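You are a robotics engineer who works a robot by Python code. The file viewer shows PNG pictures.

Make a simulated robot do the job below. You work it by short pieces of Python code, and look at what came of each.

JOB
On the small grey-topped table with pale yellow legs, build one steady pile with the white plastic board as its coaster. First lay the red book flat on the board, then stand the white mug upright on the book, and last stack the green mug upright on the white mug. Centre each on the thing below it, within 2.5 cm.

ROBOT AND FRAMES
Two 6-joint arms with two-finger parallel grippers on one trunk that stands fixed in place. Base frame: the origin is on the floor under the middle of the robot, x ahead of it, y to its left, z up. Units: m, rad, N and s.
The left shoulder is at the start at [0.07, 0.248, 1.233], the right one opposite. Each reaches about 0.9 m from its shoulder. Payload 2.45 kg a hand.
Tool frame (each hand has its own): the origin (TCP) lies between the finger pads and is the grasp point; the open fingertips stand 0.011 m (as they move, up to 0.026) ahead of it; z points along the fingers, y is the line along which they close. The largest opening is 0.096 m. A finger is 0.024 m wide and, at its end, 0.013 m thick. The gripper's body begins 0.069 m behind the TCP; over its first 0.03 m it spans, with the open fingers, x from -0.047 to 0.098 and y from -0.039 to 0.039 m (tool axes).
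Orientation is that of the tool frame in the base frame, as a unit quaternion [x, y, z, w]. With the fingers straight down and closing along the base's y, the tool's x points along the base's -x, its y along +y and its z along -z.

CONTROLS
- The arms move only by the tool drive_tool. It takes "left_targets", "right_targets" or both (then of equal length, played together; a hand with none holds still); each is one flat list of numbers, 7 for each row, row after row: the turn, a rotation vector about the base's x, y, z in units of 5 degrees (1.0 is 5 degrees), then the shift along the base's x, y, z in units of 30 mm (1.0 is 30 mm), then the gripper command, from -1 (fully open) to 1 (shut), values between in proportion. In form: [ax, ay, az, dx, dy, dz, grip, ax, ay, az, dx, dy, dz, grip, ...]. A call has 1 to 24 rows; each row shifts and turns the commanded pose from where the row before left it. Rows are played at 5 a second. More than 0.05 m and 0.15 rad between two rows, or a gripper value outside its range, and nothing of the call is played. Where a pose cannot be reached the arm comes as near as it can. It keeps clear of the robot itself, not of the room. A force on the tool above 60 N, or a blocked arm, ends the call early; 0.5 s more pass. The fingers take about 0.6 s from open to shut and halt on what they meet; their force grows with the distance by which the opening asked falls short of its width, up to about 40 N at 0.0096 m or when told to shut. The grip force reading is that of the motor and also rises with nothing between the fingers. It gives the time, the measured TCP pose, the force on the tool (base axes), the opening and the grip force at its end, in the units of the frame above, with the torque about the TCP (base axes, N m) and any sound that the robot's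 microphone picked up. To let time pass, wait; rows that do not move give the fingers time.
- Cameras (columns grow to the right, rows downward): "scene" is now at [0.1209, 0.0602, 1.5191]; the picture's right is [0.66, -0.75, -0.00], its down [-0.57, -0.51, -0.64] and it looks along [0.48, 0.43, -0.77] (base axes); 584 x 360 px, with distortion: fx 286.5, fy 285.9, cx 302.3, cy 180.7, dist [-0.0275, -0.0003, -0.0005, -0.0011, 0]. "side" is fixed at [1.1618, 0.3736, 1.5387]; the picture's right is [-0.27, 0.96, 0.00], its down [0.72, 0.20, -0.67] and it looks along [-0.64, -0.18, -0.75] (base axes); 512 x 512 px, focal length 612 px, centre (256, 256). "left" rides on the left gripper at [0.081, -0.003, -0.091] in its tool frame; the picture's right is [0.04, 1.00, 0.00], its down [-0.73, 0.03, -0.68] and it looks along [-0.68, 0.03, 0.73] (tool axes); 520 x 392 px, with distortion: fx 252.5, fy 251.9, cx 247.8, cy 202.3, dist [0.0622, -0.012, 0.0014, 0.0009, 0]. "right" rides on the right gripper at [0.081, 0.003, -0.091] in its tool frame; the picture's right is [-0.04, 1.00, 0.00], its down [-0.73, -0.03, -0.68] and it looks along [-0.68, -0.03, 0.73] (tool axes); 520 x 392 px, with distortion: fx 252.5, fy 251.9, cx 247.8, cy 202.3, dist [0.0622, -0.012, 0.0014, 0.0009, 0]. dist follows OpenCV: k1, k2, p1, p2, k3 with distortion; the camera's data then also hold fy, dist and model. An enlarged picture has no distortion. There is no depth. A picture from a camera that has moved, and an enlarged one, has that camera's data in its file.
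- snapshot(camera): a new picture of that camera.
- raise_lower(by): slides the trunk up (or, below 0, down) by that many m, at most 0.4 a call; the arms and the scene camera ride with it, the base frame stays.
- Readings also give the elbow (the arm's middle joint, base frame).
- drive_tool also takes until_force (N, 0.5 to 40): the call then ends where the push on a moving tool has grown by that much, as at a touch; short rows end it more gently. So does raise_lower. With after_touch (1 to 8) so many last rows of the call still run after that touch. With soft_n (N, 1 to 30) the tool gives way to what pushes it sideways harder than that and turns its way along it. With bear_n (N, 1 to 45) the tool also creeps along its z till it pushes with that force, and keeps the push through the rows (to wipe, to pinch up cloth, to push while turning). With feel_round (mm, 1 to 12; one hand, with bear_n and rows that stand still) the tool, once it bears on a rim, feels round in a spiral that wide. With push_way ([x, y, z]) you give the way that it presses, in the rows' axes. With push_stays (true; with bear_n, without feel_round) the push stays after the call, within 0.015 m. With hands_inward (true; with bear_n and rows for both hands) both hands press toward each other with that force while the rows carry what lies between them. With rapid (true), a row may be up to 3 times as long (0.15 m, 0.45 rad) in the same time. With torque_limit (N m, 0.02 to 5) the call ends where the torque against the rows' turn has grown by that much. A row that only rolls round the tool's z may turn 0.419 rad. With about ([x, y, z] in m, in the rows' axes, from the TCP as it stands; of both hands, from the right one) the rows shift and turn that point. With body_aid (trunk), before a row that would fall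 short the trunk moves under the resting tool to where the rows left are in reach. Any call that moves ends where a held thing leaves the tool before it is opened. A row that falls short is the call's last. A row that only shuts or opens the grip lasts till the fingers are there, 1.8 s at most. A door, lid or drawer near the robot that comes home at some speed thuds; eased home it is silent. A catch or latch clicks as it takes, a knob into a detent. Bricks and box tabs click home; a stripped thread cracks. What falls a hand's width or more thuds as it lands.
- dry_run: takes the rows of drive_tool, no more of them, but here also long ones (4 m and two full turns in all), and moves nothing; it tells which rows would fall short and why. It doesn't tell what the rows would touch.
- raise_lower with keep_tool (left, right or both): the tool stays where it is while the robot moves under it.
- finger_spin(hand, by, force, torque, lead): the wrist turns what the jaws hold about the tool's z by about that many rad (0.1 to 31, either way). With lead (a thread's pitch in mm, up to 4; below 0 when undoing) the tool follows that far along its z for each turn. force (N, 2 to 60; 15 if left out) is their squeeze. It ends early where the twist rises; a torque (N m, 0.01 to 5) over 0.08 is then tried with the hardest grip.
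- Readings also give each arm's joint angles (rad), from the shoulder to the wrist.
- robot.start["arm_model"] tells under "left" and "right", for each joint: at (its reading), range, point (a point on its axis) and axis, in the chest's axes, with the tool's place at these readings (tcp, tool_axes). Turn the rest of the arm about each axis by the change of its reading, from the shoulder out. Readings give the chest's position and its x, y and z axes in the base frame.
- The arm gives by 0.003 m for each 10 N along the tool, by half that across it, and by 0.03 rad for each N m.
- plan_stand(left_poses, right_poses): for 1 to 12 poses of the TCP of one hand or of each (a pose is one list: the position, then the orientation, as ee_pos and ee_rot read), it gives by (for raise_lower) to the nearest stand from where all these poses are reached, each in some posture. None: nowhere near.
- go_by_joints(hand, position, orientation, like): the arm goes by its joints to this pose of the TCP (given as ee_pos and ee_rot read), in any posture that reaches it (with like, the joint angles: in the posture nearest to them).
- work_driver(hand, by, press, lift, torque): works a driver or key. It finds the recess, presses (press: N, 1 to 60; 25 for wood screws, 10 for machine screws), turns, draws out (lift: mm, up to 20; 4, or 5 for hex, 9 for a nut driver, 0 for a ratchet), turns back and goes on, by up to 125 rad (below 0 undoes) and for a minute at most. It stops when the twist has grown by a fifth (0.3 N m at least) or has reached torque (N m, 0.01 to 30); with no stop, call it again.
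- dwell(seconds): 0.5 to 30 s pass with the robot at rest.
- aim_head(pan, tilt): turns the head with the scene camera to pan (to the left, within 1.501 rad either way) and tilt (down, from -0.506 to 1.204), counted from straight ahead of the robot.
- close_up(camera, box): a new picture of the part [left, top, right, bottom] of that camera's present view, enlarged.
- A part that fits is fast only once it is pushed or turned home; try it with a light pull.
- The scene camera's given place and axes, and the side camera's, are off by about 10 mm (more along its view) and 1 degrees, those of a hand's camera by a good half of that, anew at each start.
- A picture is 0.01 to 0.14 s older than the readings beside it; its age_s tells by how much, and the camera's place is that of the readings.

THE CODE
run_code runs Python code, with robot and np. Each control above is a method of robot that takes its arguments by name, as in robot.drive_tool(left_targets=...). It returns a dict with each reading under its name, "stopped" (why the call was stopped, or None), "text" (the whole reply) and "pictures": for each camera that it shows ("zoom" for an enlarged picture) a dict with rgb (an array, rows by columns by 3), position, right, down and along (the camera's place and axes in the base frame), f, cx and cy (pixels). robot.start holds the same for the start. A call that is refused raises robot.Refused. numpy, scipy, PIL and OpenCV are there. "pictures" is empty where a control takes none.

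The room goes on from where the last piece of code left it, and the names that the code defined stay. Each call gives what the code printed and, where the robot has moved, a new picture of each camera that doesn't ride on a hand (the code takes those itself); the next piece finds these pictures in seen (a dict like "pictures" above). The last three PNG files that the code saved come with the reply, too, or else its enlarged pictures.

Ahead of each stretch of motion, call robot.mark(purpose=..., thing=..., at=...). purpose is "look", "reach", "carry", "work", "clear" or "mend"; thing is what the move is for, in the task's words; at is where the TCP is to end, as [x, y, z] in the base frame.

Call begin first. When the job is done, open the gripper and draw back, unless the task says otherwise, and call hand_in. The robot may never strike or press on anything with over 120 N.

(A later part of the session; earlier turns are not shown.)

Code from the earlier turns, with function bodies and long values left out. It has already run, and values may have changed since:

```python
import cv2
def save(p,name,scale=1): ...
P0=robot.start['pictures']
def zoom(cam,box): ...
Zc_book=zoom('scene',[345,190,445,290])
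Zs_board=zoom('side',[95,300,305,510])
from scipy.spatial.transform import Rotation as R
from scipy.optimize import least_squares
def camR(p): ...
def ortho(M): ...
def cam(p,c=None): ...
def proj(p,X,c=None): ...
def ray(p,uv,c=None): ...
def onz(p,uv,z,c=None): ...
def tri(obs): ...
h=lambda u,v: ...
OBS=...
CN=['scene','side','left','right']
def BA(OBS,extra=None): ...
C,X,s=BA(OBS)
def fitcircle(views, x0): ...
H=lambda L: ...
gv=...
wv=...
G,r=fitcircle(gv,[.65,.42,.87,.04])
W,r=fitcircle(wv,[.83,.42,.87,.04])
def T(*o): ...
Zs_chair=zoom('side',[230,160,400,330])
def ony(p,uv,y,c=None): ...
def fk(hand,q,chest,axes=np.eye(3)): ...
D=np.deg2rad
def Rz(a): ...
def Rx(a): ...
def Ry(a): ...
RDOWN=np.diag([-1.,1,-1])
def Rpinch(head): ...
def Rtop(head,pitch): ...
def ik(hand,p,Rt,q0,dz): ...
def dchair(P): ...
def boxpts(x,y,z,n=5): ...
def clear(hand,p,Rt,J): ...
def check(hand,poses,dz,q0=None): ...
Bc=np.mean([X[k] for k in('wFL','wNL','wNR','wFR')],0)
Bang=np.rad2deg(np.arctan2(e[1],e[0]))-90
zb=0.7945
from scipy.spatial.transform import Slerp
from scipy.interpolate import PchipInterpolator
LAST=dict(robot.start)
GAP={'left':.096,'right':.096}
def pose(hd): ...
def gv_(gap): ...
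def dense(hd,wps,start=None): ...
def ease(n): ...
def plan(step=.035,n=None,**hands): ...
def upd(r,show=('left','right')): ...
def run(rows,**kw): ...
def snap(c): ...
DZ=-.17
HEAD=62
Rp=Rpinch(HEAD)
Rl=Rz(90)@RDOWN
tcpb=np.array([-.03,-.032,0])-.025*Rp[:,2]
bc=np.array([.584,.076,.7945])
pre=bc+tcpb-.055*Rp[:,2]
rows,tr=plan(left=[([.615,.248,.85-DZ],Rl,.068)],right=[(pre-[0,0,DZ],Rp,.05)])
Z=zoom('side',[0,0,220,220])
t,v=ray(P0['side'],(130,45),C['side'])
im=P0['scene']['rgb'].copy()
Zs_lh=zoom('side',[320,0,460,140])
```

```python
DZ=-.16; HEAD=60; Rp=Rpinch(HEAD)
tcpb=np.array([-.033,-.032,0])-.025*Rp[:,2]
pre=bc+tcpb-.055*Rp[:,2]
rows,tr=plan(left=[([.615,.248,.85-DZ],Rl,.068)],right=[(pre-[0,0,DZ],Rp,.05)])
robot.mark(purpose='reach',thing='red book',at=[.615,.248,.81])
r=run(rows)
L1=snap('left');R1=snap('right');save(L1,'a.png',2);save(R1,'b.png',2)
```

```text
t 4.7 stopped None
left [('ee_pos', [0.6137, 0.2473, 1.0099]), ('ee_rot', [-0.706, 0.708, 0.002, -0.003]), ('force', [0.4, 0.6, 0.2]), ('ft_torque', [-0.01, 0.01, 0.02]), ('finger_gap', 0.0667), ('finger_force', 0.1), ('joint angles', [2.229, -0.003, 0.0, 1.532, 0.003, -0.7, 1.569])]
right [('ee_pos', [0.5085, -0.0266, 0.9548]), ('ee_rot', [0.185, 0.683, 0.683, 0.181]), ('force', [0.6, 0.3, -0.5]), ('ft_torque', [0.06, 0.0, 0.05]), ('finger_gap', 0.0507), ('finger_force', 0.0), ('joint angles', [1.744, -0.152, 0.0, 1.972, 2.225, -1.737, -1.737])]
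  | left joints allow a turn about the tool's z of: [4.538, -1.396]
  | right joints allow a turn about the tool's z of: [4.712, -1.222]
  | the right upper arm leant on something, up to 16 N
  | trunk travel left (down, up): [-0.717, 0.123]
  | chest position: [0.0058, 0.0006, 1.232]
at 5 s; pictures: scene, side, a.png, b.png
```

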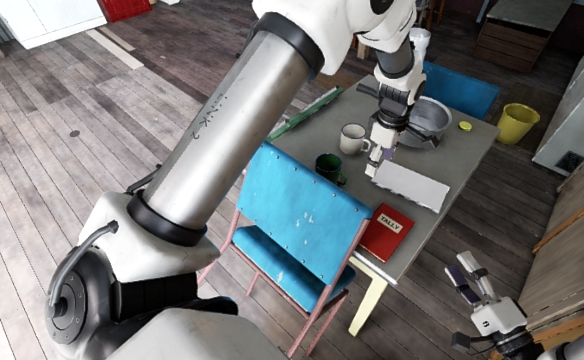

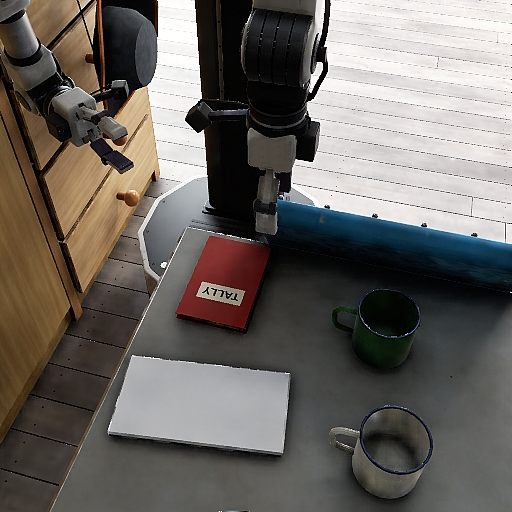

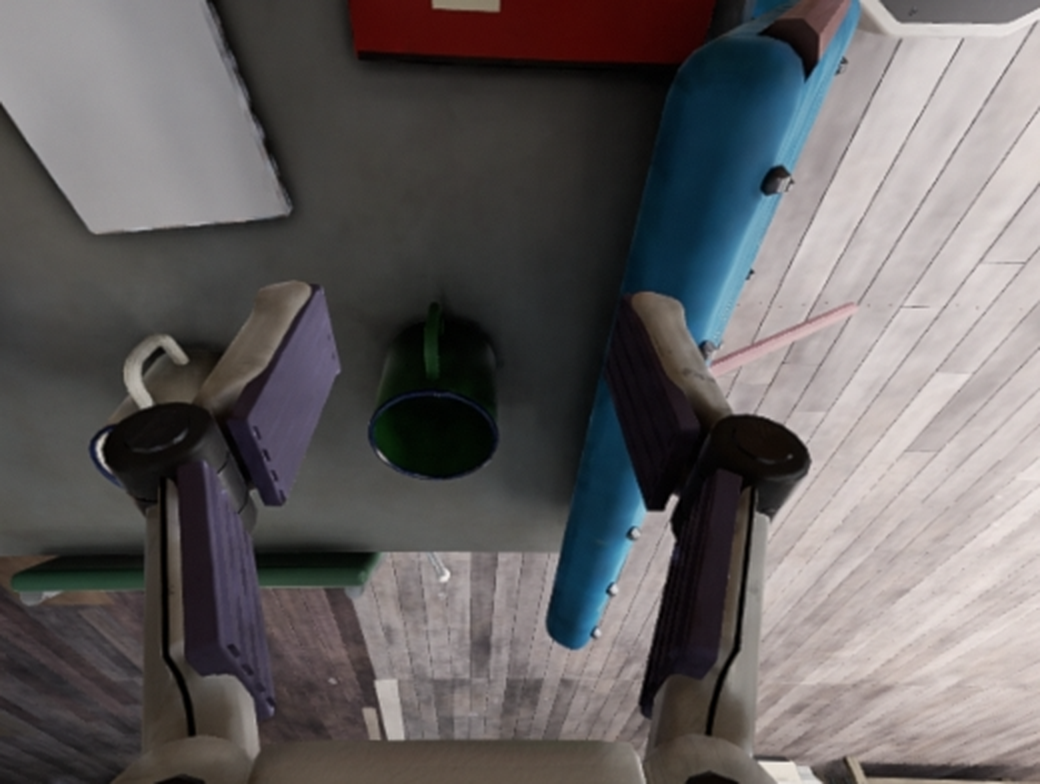

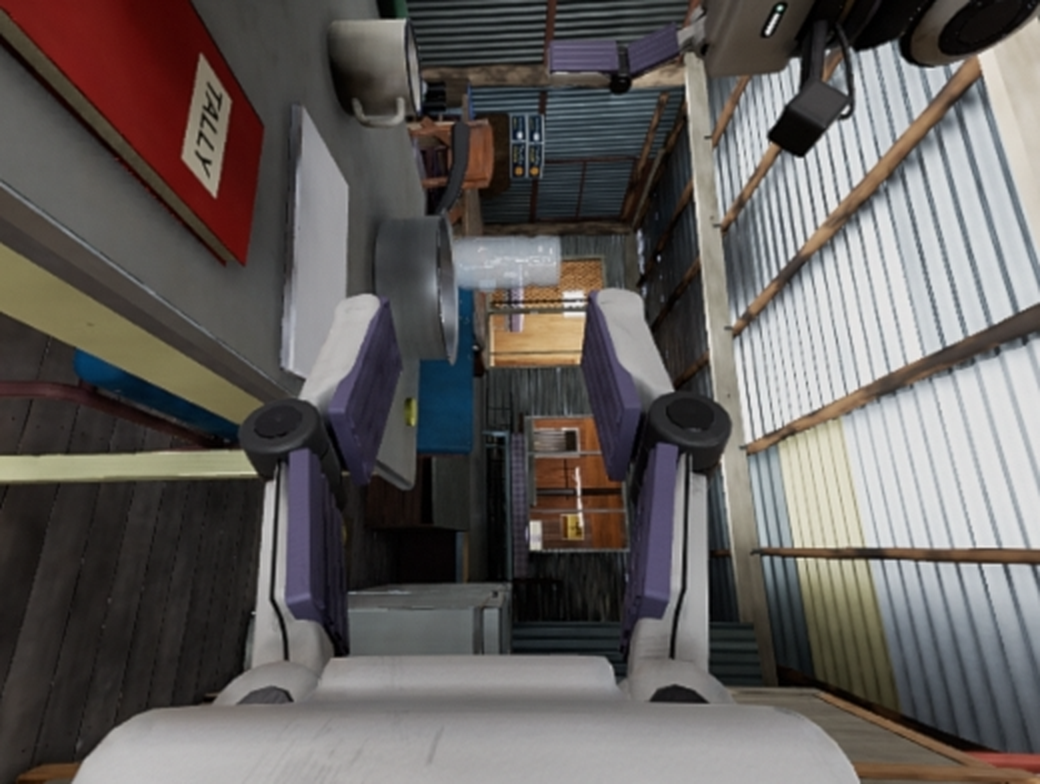

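```python
S1=seen['scene']
print(r['text'])
robot.mark(purpose='look',thing='right upper arm and the cupboard',at=list(LAST['right_ee_pos']))
r=upd(robot.aim_head(pan=-1.3,tilt=0.72))
S2=snap('scene'); save(S2,'a.png',2)
```

```text
time: 4.7
left_ee_pos: [0.6137, 0.2473, 1.0099]
left_ee_rot: [-0.706, 0.708, 0.002, -0.003]
left_force: [0.4, 0.6, 0.2]
left_ft_torque: [-0.01, 0.01, 0.02]
left_finger_gap: 0.0667
left_finger_force: 0.1
left_joint angles: [2.229, -0.003, 0.0, 1.532, 0.003, -0.7, 1.569]
left_elbow: [0.3884, 0.2463, 1.4399]
right_ee_pos: [0.5085, -0.0266, 0.9548]
right_ee_rot: [0.185, 0.683, 0.683, 0.181]
right_force: [0.6, 0.3, -0.5]
right_ft_torque: [0.06, 0.0, 0.05]
right_finger_gap: 0.0507
right_finger_force: 0.0
right_joint angles: [1.744, -0.152, 0.0, 1.972, 2.225, -1.737, -1.737]
right_elbow: [0.4418, -0.1915, 1.27]
left joints allow a turn about the tool's z of: [4.538, -1.396]
right joints allow a turn about the tool's z of: [4.712, -1.222]
the right upper arm leant on something, up to 16 N
trunk travel left (down, up): [-0.717, 0.123]
chest position: [0.0058, 0.0006, 1.232]
chest axes: [[1.0, 0.0, -0.0044], [0.0, 1.0, -0.0004], [0.0044, 0.0004, 1.0]]
head pan, tilt: [0.726, 0.869]
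t 7.0 stopped None
left [('ee_pos', [0.6138, 0.2472, 1.0097]), ('ee_rot', [-0.706, 0.708, 0.002, -0.002]), ('force', [0.0, -0.7, -1.1]), ('ft_torque', [-0.01, -0.02, 0.0]), ('finger_gap', 0.0667), ('finger_force', 0.0), ('joint angles', [2.229, -0.003, 0.0, 1.532, 0.003, -0.7, 1.569])]
right [('ee_pos', [0.5085, -0.0269, 0.9549]), ('ee_rot', [0.185, 0.683, 0.683, 0.181]), ('force', [-0.1, 0.0, 0.3]), ('ft_torque', [0.02, 0.0, -0.02]), ('finger_gap', 0.0507), ('finger_force', 0.1), ('joint angles', [1.745, -0.152, 0.0, 1.974, 2.225, -1.737, -1.737])]
  | trunk travel left (down, up): [-0.717, 0.123]
  | chest position: [0.0059, 0.0005, 1.232]
at 7 s; pictures: scene, side, a.png
```

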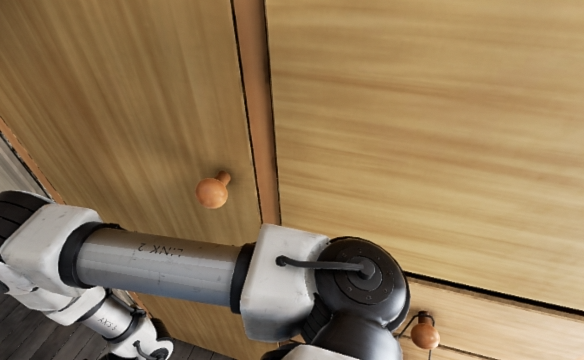

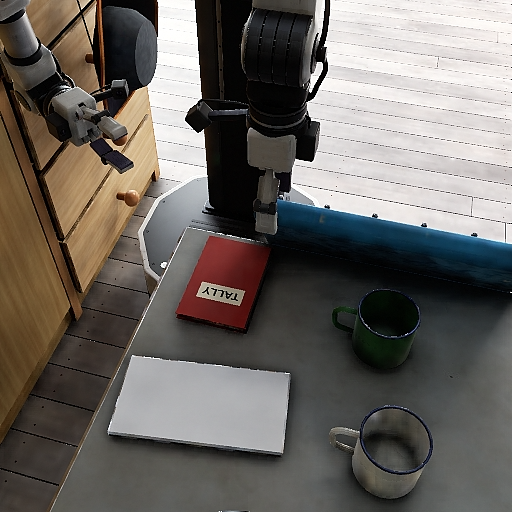

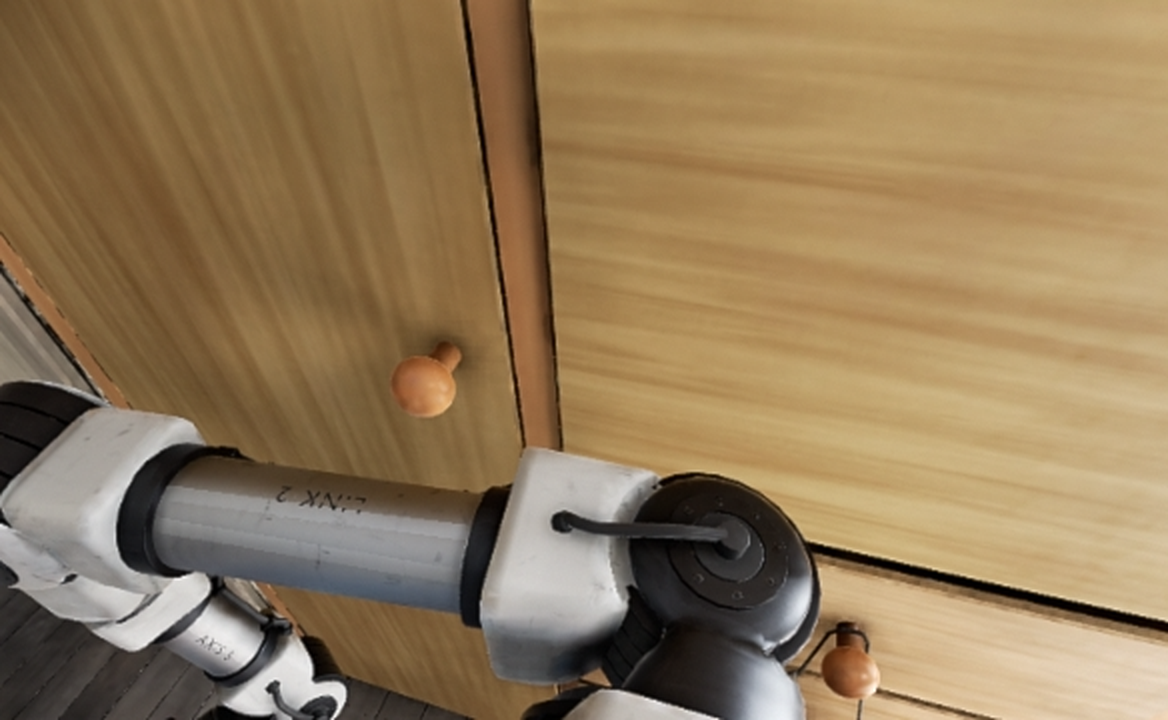

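```python
for y in (-.40,-.44):
    print(y,'knob base',ony(S2,h(450,352),y,C['scene']),'hat knob base',ony(S2,h(848,626),y,C['scene']),'post',ony(S2,h(540,440),y,C['scene']),ony(S2,h(497,0),y,C['scene']))
for y in (-.34,-.36,-.38): print(y,'ball',ony(S2,h(423,386),y,C['scene']),ony(S2,h(850,673),y,C['scene']))
for y in (-.40,-.44): print(y,'post side',ony(P0['side'],h(100,450),y,C['side']),'knobs',ony(P0['side'],h(208,267),y,C['side']),ony(P0['side'],h(175,117),y,C['side']))
print('shoulder outer edge',[onz(S2,h(700,474),z,C['scene']) for z in (1.25,1.28,1.3)],[onz(S2,h(527,449),z,C['scene']) for z in (1.27,1.29)])
for y in (-.36,-.3,-.26): print('hat',ony(P0['side'],h(195,0),y,C['side']),ony(P0['side'],h(290,105),y,C['side']),ony(P0['side'],h(315,10),y,C['side']))
Z=zoom('scene',[230,190,480,360]);save(Z,'a.png',2)
Z=zoom('scene',[0,170,260,360]);save(Z,'b.png',2)
```

```text
-0.4 knob base [ 0.3031 -0.4     1.2288] hat knob base [-0.0855 -0.4     0.9511] post [ 0.2314 -0.4     1.1412] [ 0.227  -0.4     1.4819]
-0.44 knob base [ 0.3315 -0.44    1.1896] hat knob base [-0.1071 -0.44    0.8762] post [ 0.2505 -0.44    1.0907] [ 0.2456 -0.44    1.4752]
-0.34 ball [ 0.2899 -0.34    1.2488] [-0.0778 -0.34    0.9801]
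-0.36 ball [ 0.3064 -0.36    1.2261] [-0.0905 -0.36    0.936 ]
-0.38 ball [ 0.3229 -0.38    1.2034] [-0.1033 -0.38    0.892 ]
-0.4 post side [ 0.2692 -0.4     0.4612] knobs [-0.0639 -0.4     0.4963] [-0.0679 -0.4     0.7242]
-0.44 post side [ 0.2231 -0.44    0.4054] knobs [-0.1272 -0.44    0.4424] [-0.1315 -0.44    0.682 ]
shoulder outer edge [array([ 0.0859, -0.3143,  1.25  ]), array([ 0.0856, -0.2904,  1.28  ]), array([ 0.0854, -0.2745,  1.3   ])] [array([ 0.1876, -0.2892,  1.27  ]), array([ 0.1796, -0.274 ,  1.29  ])]
hat [-0.1041 -0.36    0.8623] [-0.309  -0.36    0.6121] [-0.4353 -0.36    0.6934]
hat [-0.0006 -0.3     0.9177] [-0.1888 -0.3     0.688 ] [-0.3048 -0.3     0.7627]
hat [ 0.0683 -0.26    0.9546] [-0.1087 -0.26    0.7386] [-0.2177 -0.26    0.8088]
at 7 s; pictures: a.png, b.png
```

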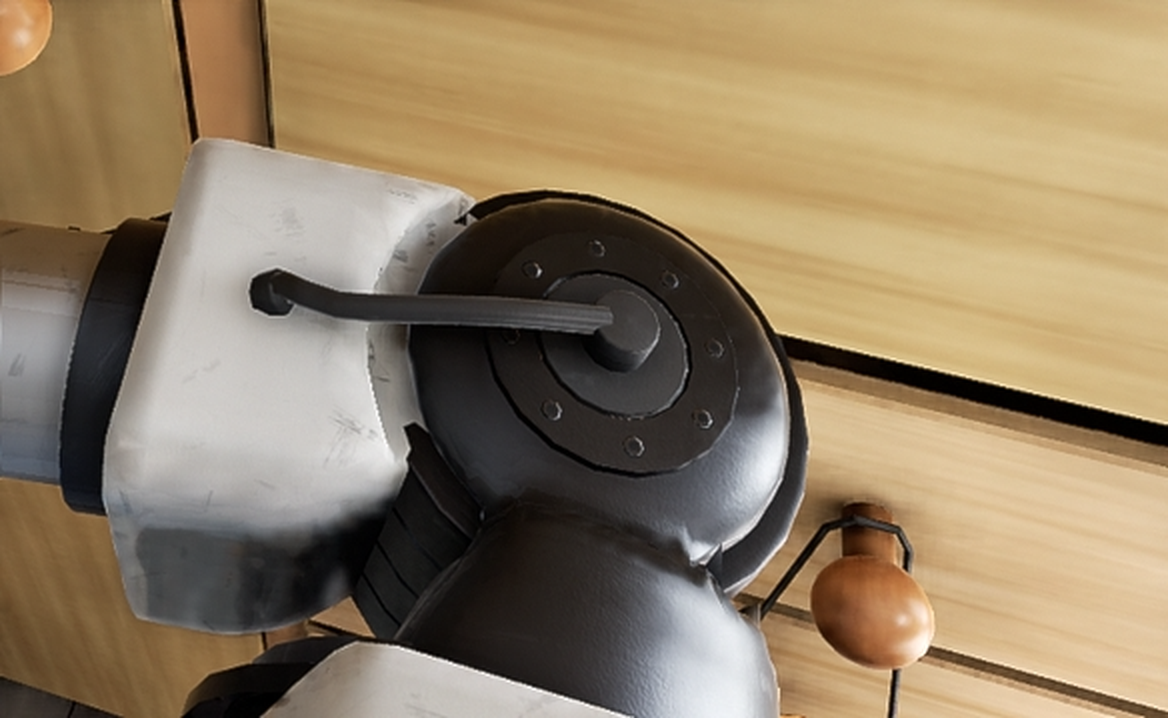

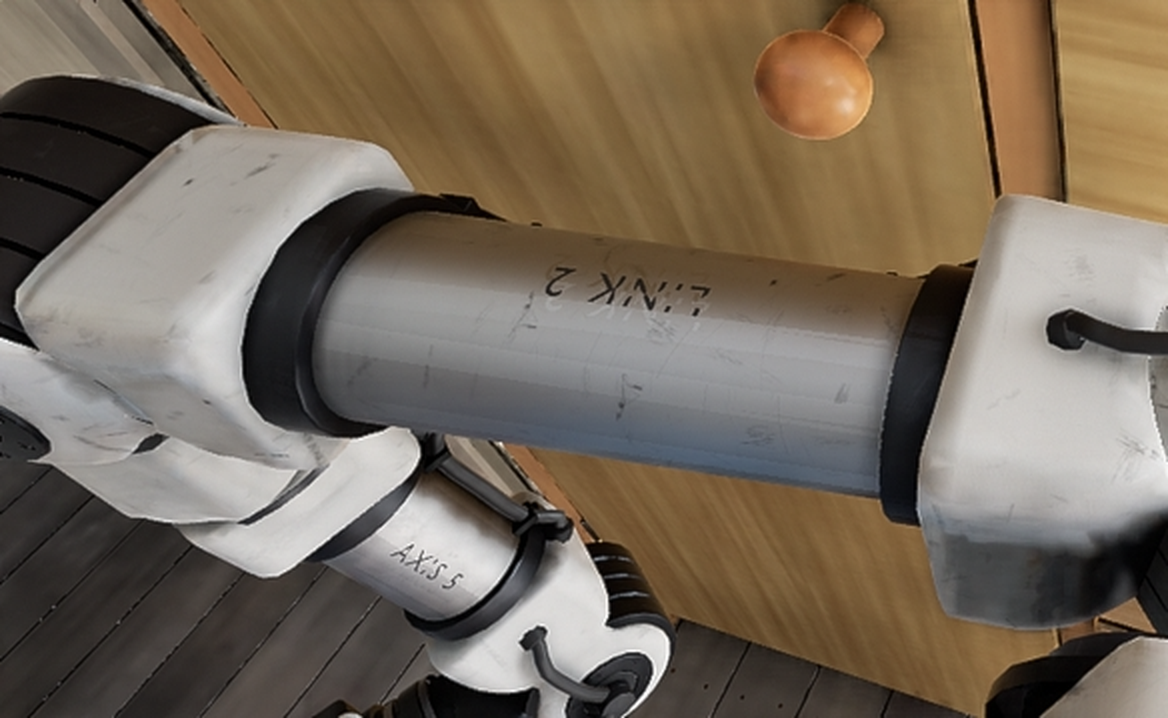

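```python
Zr1=zoom('right',[60,0,260,200]);save(Zr1,'a.png',2)
Zl1=zoom('left',[30,0,270,130]);save(Zl1,'b.png',2)
Zl2=zoom('left',[170,70,410,250]);save(Zl2,'c.png',2)
```

```text
at 7 s; pictures: a.png, b.png, c.png
```

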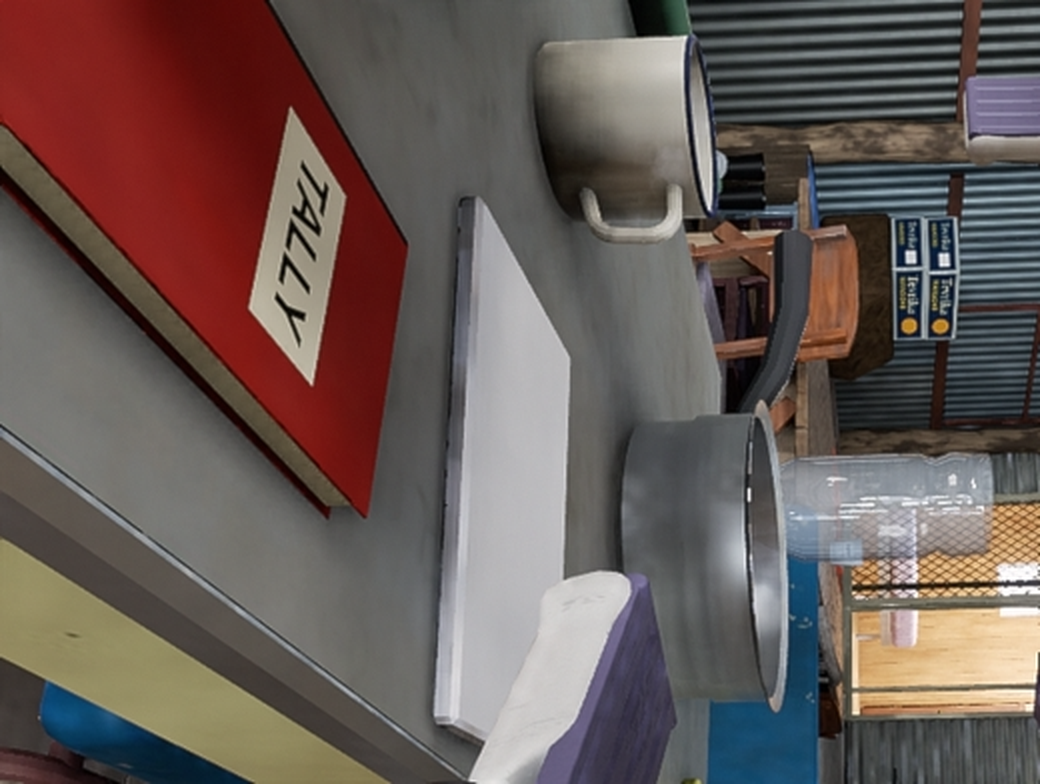

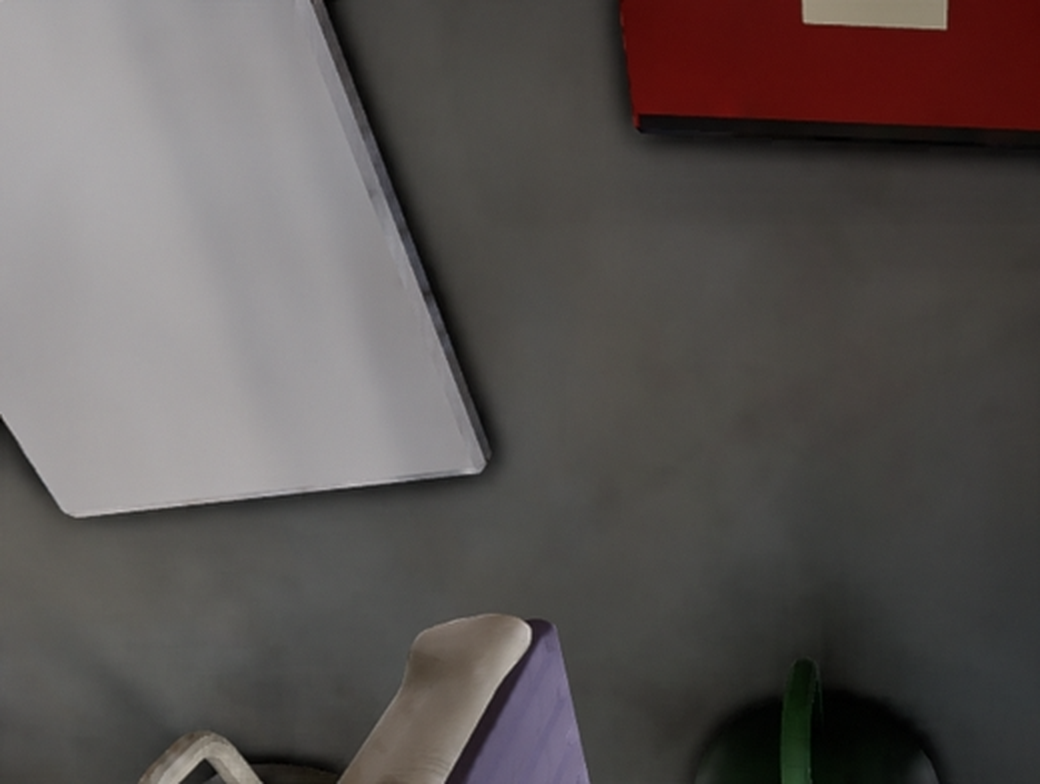

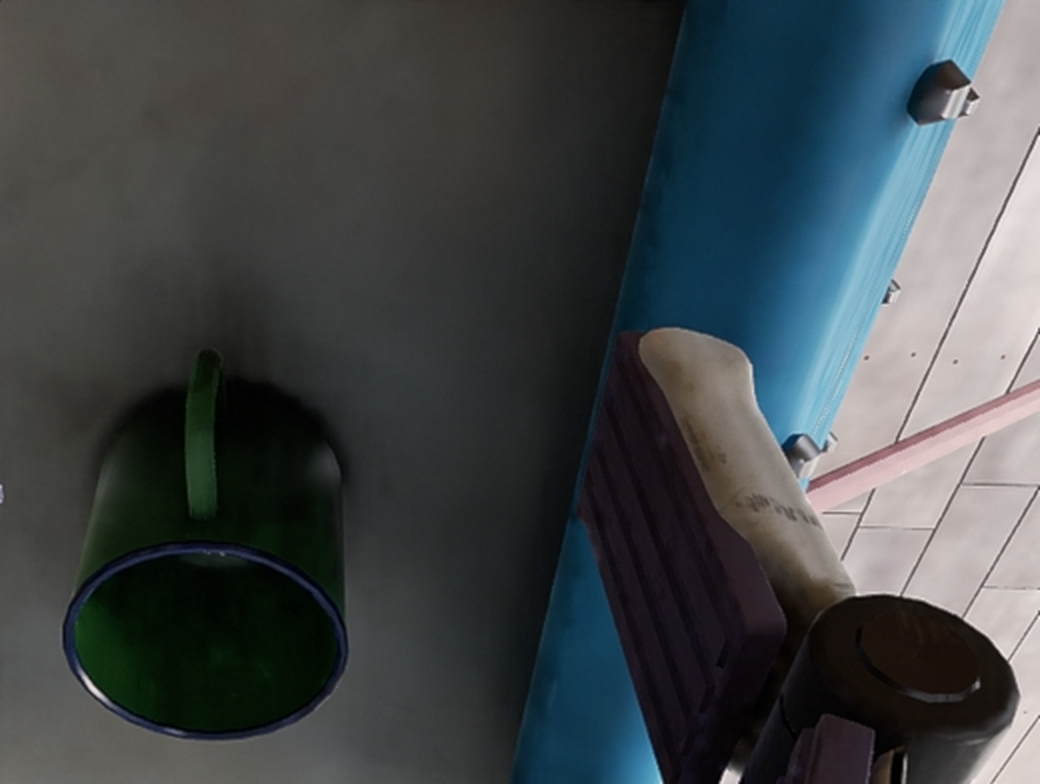

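```python
def add(cn,p,d):
    for k,uv in d.items(): OBS.setdefault(k,[]).append((cn,p,h(*uv)))
add('right',Zr1,{'l2':(290,106),'l1':(346,198),'l3':(312,386),'l4':(249,308),'bFR':(365,518),'bFL':(410,244),'bFRb':(327,519),'wFL':(570,357),'wNL':(483,202),'wNR':(457,717)})
add('left',Zl1,{'l1':(803,24),'l2':(947,29),'bFL':(635,129),'wFL':(68,515),'wNL':(476,468)})
add('left',Zl2,{'s1':(942,95)});add('left',P0['left'],{'s1':(266,355)});add('scene',Zc_book,{'s1':(307,138)});add('side',Zs_chair,{'s1':(307,228)})
def extra(C,X):
    zs=[X[k][2] for k in('l1','l2','l3','l4','bFR','bFL','bNR')]; zw=[X[k][2] for k in('wFL','wNL','wNR','wFR')]
    return list((np.array(zs)-np.mean(zs))/.0005)+list((np.array(zw)-np.mean(zw))/.0005)
C,X,s=BA(OBS,extra)
for k in C: print(k,C[k])
for k in X: print(k,X[k])
print(np.abs(s.fun).max(),np.sqrt(np.mean(s.fun**2)))
cov=np.linalg.inv(s.jac.T@s.jac);print(np.sqrt(np.diag(cov))[24:30])
print('chair far',[onz(Zl2,h(650,170),z,C['left']) for z in (.89,.91,.93)])
```

```text
scene [-0.002   0.0027  0.0024  0.0057 -0.0066 -0.0016]
side [-0.0016 -0.0002 -0.0079 -0.0101  0.007   0.0022]
left [ 0.0044  0.0036  0.0142 -0.0005  0.0046  0.0081]
right [ 0.0027  0.0032  0.0002 -0.0013  0.0008 -0.0133]
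l1 [0.6362 0.2063 0.7941]
l2 [0.6061 0.2061 0.7939]
l3 [0.6365 0.1359 0.794 ]
l4 [0.6062 0.1357 0.794 ]
bFR [0.6742 0.116  0.7936]
bFL [0.6737 0.226  0.794 ]
bNR [0.5085 0.1161 0.7937]
bFRb [0.6741 0.1157 0.7812]
tNR [0.4884 0.0675 0.7801]
wFL [0.8431 0.3218 0.7906]
wNL [0.7283 0.305  0.7904]
wNR [0.7602 0.0814 0.7904]
wFR [0.8743 0.0975 0.7904]
s1 [0.5151 0.2362 0.9168]
1.971526905966613 0.4724816944480647
[0.0009 0.0007 0.0017 0.0008 0.0008 0.0016]
chair far [array([0.5494, 0.2602, 0.89  ]), array([0.5557, 0.2519, 0.91  ]), array([0.562 , 0.2437, 0.93  ])]
at 7 s; pictures: none, as the robot has not moved
```

```python
Zlf=zoom('left',[30,120,430,330]);save(Zlf,'a.png',2)
Zrf=zoom('right',[100,120,390,280]);save(Zrf,'b.png',2)
Zsf=zoom('side',[60,80,160,180]);save(Zsf,'c.png',2)
Zsl=zoom('side',[215,150,315,250])
PL1=pose('left');PR1=pose('right')
```

```text
at 7 s; pictures: a.png, b.png, c.png
```

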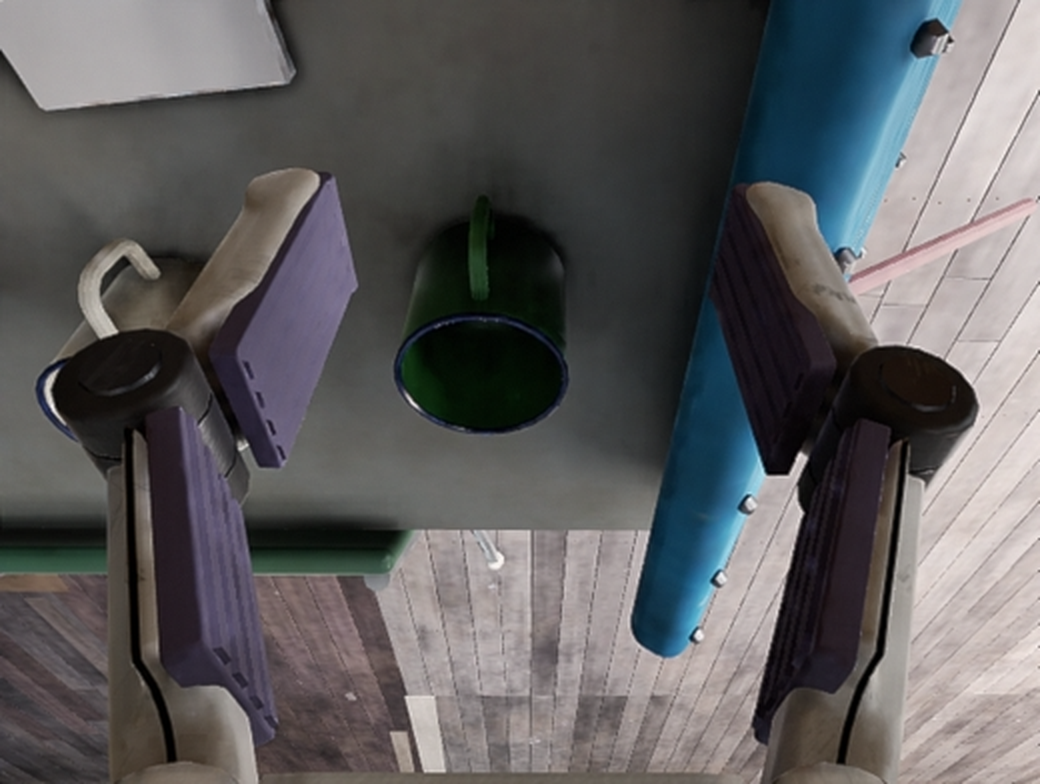

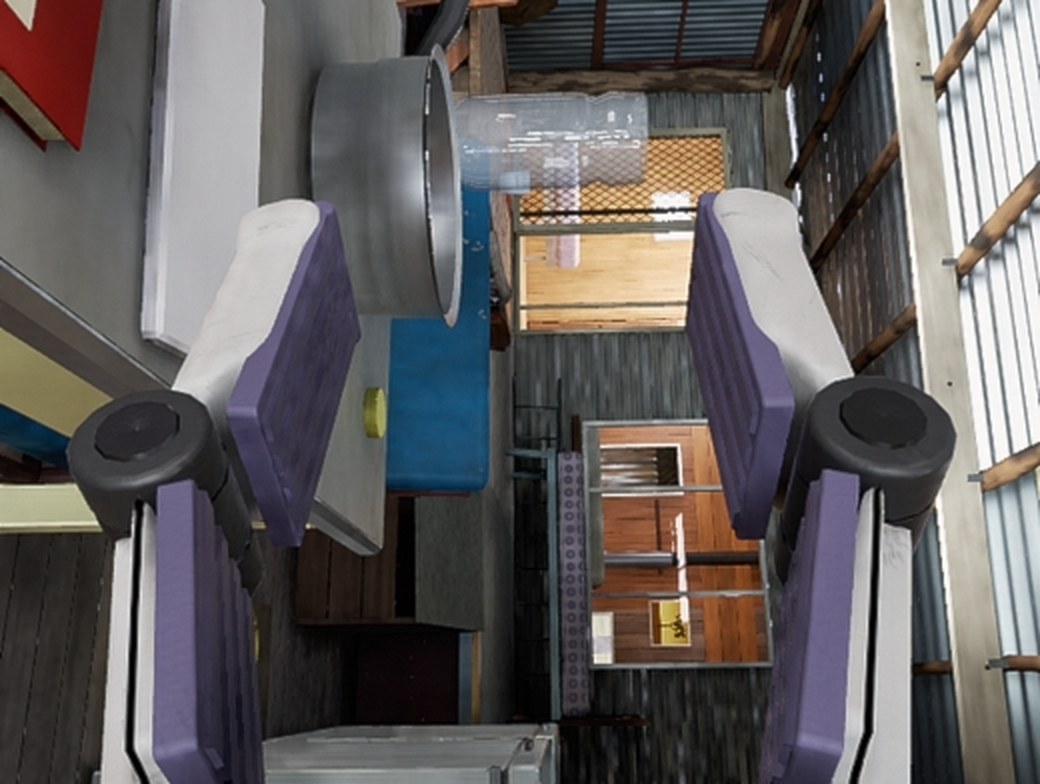

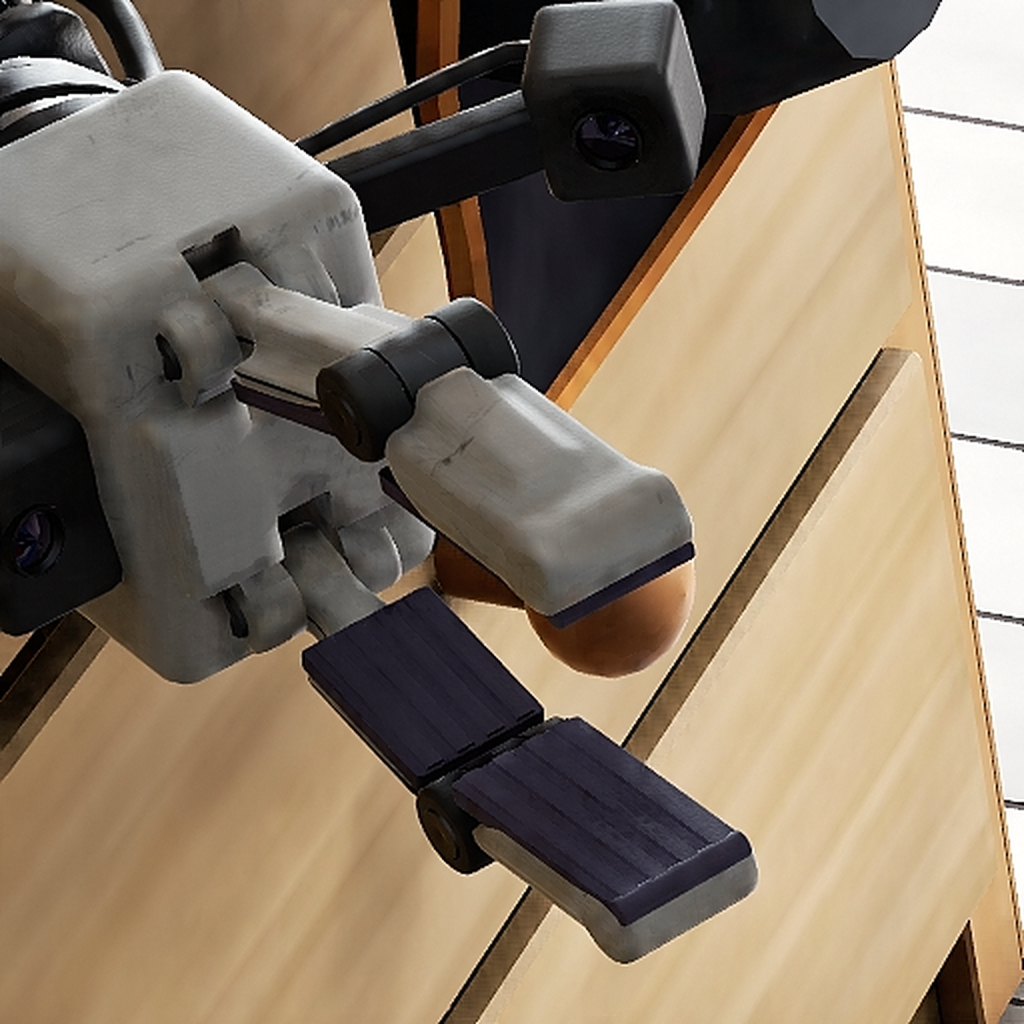

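```python
save(Zsl,'a.png',2)
save(P0['left']['rgb'][140:320,0:500],'b.png',3)
save(P0['right']['rgb'][140:320,0:500],'c.png',3)
```

```text
at 7 s; pictures: a.png, b.png, c.png
```

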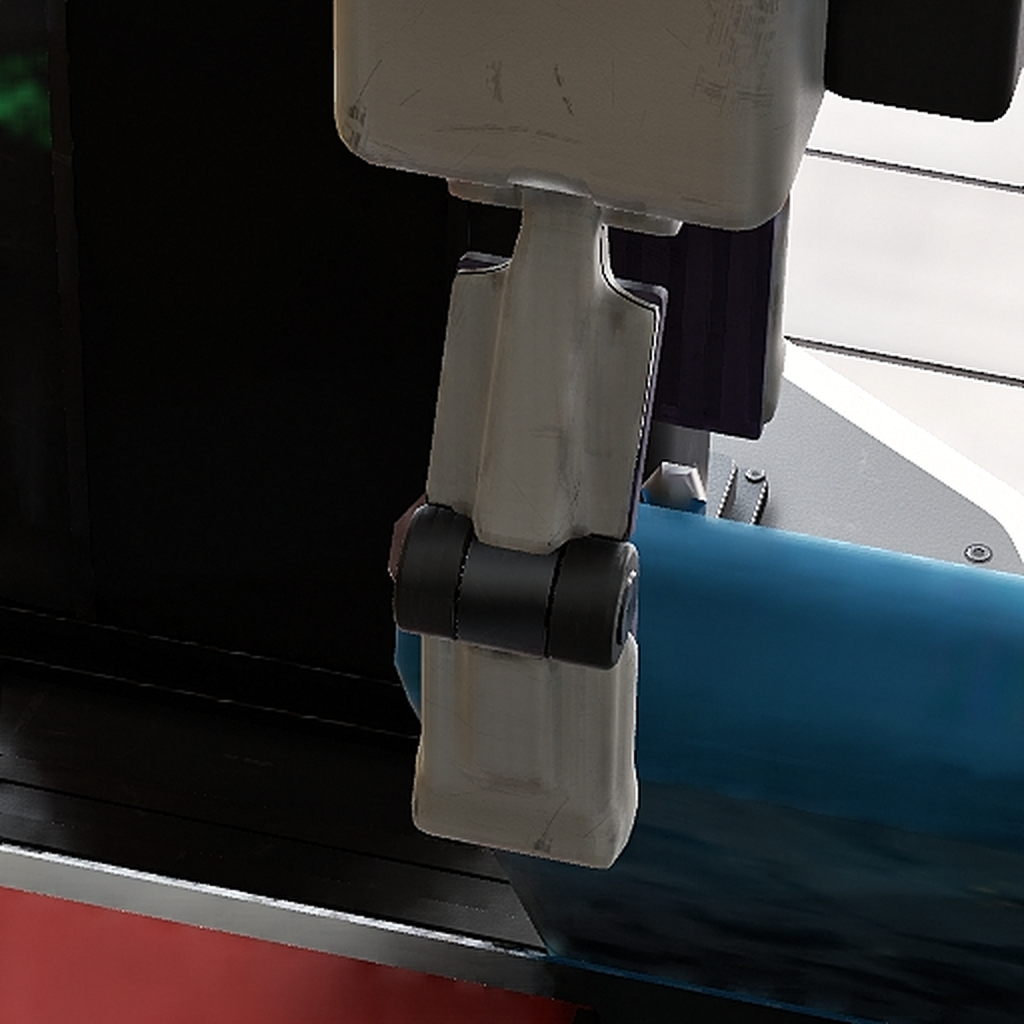

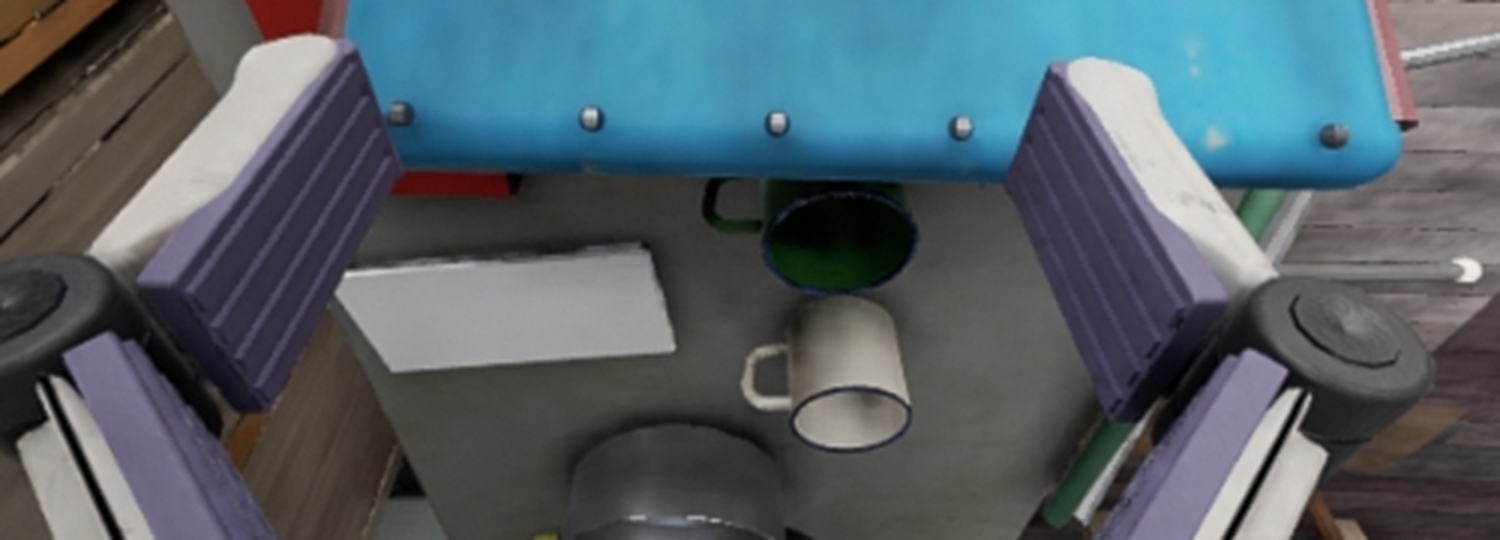

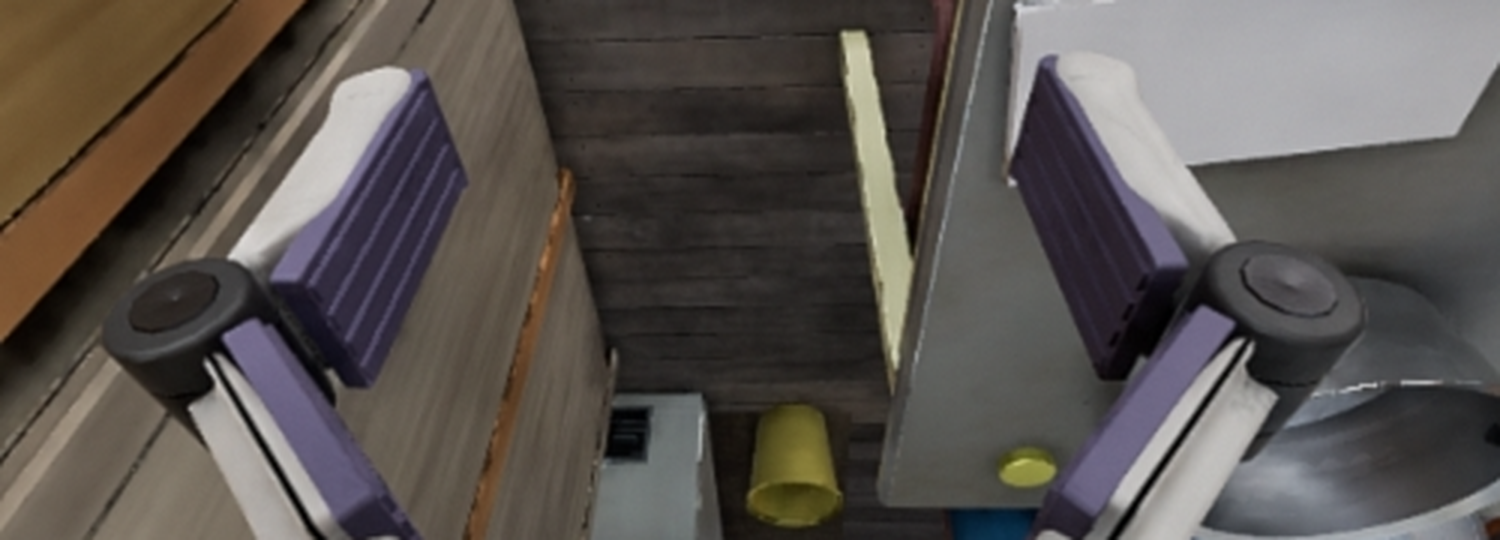

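```python
st=robot.start
PL0=(np.array(st['left_ee_pos']),R.from_quat(st['left_ee_rot']).as_matrix());PR0=(np.array(st['right_ee_pos']),R.from_quat(st['right_ee_rot']).as_matrix())
t3=lambda u,v:(u/3,v/3+140)
KEY=[(1,-1,0),(-1,-1,0),(1,-1,1),(-1,-1,1),(1,1,0),(-1,1,0),(1,1,1),(-1,1,1)]
FO=[]
def addf(cn,p,ps,gap,gi,pts,keys=KEY):
    for k,uv in zip(keys,pts): FO.append((cn,p,ps,gap,gi,k,uv))
addf('left',P0['left'],PL0,.0962,0,[t3(*a) for a in [(357,47),(402,171),(170,285),(270,408),(1050,66),(1007,189),(1192,302),(1111,418)]])
addf('right',P0['right'],PR0,.0958,0,[t3(*a) for a in [(426,75),(467,182),(301,281),(372,384),(1042,60),(1011,172),(1157,267),(1098,374)]])
addf('left',Zlf,PL1,.0667,1,H([(331,175),(358,286),(237,358),(283,464),(735,188),(711,298),(812,367),(765,472)]))
addf('right',Zrf,PR1,.0507,2,H([(333,205),(361,335),(256,407),(302,543),(700,196),(685,328),(762,400),(735,535)]))
addf('side',Zsf,PR1,.0507,2,H([(740,832),(616,906),(579,718),(455,782),(694,556),(555,629)]),KEY[:6])
addf('side',Zs_lh,PL0,.0962,0,H([(204,661),(718,744)]),[KEY[1],KEY[5]])
addf('side',Zsl,PL1,.0667,1,H([(760,437)]),[KEY[5]])
def BA2():
    names=list(OBS); X0=[X[n] if n in X else tri([ray(p,uv,C[cn]) for cn,p,uv in OBS[n]]) for n in names]
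    def f(x):
        Cc={n:x[6*i:6*i+6] for i,n in enumerate(CN)}; g=x[24:30]; Xx=x[30:].reshape(-1,3); r=[]
        for n in CN:
            s=1 if n in('scene','side') else .6
            r+=list(Cc[n][:3]/(np.array([.007,.007,.014])*s))+list(Cc[n][3:]/(0.012*s))
        for n,Xi in zip(names,Xx):
            for cn,p,uv in OBS[n]: r+=list((proj(p,Xi,Cc[cn])[0]-uv)/1.2)
        r+=extra(Cc,dict(zip(names,Xx)))
        r+=[(g[0]-.0105)/.001,(g[3]-.0115)/.001,g[5]/.001]
        for cn,p,ps,gap,gi,k,uv in FO:
            Q=ps[0]+ps[1]@[k[0]*g[3],k[1]*(gap+g[5])/2,g[gi]-k[2]*g[4]]
            r+=list((proj(p,Q,Cc[cn])[0]-uv)/(3 if cn=='side' else 1.5))
        return np.array(r)
    s=least_squares(f,np.r_[np.ravel([C[n] for n in CN]),.011,.02,.024,.0115,.035,0,np.ravel(X0)],x_scale=0.01)
    return {n:s.x[6*i:6*i+6] for i,n in enumerate(CN)},dict(zip(names,s.x[30:].reshape(-1,3))),s
C,X,s=BA2()
print(s.x[24:30])
for k in C: print(k,C[k])
for k in X: print(k,X[k])
print(np.abs(s.fun).max(),np.sqrt(np.mean(s.fun**2)),s.fun[-82:].round(1))
gv.append(('left',Zl2,H([(205,548),(68,635),(210,737),(342,650),(110,577),(300,582),(105,705),(305,708)])))
G,r=fitcircle(gv,G);print(G,np.abs(r).max())
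W,r=fitcircle(wv,W);print(W,np.abs(r).max())
zt=X['bFRb'][2]-.0005
for uv in [(700,487),(830,305)]: print('edge',onz(Zc_book,h(*uv),zt,C['scene']))
for uv in [(278,0),(0,578)]: print('edge side',onz(Zs_board,h(*uv),zt,C['side']))
for uv in [(262,0),(0,545)]: print('edge side outer',onz(Zs_board,h(*uv),zt-.004,C['side']))
print('edge right cam',onz(Zr1,h(0,427),zt,C['right']),onz(Zr1,h(470,780),zt,C['right']))
print('chair far',[onz(Zl2,h(650,170),z,C['left']) for z in (.89,.91,.93)])
```

```text
[0.0091 0.0196 0.0243 0.0116 0.0424 0.0025]
scene [-0.002   0.0052  0.0044  0.0086 -0.0054 -0.0012]
side [-0.0049 -0.0019 -0.005  -0.0115  0.0099  0.0024]
left [ 0.0045  0.0018  0.0133 -0.0054  0.0032  0.0091]
right [ 0.002   0.0026  0.0005 -0.0027  0.003  -0.0122]
l1 [0.6361 0.2058 0.7949]
l2 [0.6061 0.2056 0.7946]
l3 [0.6364 0.1356 0.7947]
l4 [0.6062 0.1354 0.7946]
bFR [0.674  0.1158 0.7943]
bFL [0.6735 0.2254 0.7949]
bNR [0.5087 0.1161 0.7944]
bFRb [0.6739 0.1155 0.782 ]
tNR [0.4884 0.0676 0.7804]
wFL [0.8426 0.3206 0.7921]
wNL [0.7281 0.304  0.7916]
wNR [0.7596 0.0812 0.7915]
wFR [0.8733 0.0972 0.7917]
s1 [0.5152 0.2354 0.9166]
4.790057456565592 1.0004635368374506 [-4.7 -1.6 -3.6 -0.8 -2.  -0.8 -2.5  0.8  0.4 -1.6 -0.2 -2.  -1.6 -1.2 -2.1  0.2 -2.3 -1.3 -1.9 -1.  -1.1 -1.2 -0.6  0.4  0.9 -1.1  0.5 -1.  -0.7
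 -1.  -0.5  0.8  1.   1.2 -0.2 -0.1  4.8 -0.2  4.2  1.8  2.2  0.7  1.6 -1.3 -1.   0.4 -0.   1.4 -1.   0.2 -1.9 -0.8  3.7  1.   1.8  0.1  1.4  0.6
  1.4 -0.5 -1.6  0.6 -1.3  0.9  1.3  1.3  1.   0.9 -0.1 -1.2 -0.3 -0.4 -0.3 -0.3  1.  -0.4 -0.9 -0.7  0.6 -0.7 -0.8  0.1]
[0.6419 0.4205 0.8634 0.0405] 1.4533742805818082
[0.8216 0.4502 0.8644 0.0407] 2.3905739415095715
edge [0.5716 0.07   0.7815]
edge [0.6793 0.0687 0.7815]
edge side [0.652  0.0679 0.7815]
edge side [0.8578 0.0675 0.7815]
edge side outer [0.6506 0.0613 0.7775]
edge side outer [0.8471 0.0617 0.7775]
edge right cam [0.5631 0.0674 0.7815] [0.8007 0.0688 0.7815]
chair far [array([0.5496, 0.2593, 0.89  ]), array([0.5559, 0.251 , 0.91  ]), array([0.5622, 0.2426, 0.93  ])]
at 7 s; pictures: none, as the robot has not moved
```

```python
c0=np.array([0.5152,0,0.9166])
robot.mark(purpose='reach',thing='red book',at=[.62,.248,.806])
robot.aim_head(pan=0.22,tilt=0.75)
r=upd(robot.raise_lower(by=-0.16))
L2=snap('left');R2=snap('right');save(L2,'a.png',2);save(R2,'b.png',2)
```

```text
t 11.6 stopped None
left [('ee_pos', [0.6128, 0.2473, 0.85]), ('ee_rot', [-0.706, 0.708, 0.002, -0.002]), ('force', [0.1, -0.3, 0.4]), ('ft_torque', [0.0, 0.01, 0.0]), ('finger_gap', 0.0667), ('finger_force', 0.1), ('joint angles', [2.227, -0.002, 0.0, 1.531, 0.003, -0.7, 1.569])]
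right [('ee_pos', [0.5087, -0.0262, 0.795]), ('ee_rot', [0.185, 0.683, 0.683, 0.181]), ('force', [0.2, 0.9, -0.1]), ('ft_torque', [0.02, 0.01, -0.01]), ('finger_gap', 0.0507), ('finger_force', 0.0), ('joint angles', [1.745, -0.152, 0.0, 1.974, 2.225, -1.737, -1.737])]
  | trunk travel left (down, up): [-0.557, 0.283]
  | chest position: [0.0051, 0.0007, 1.0743]
at 12 s; pictures: scene, side, a.png, b.png
```

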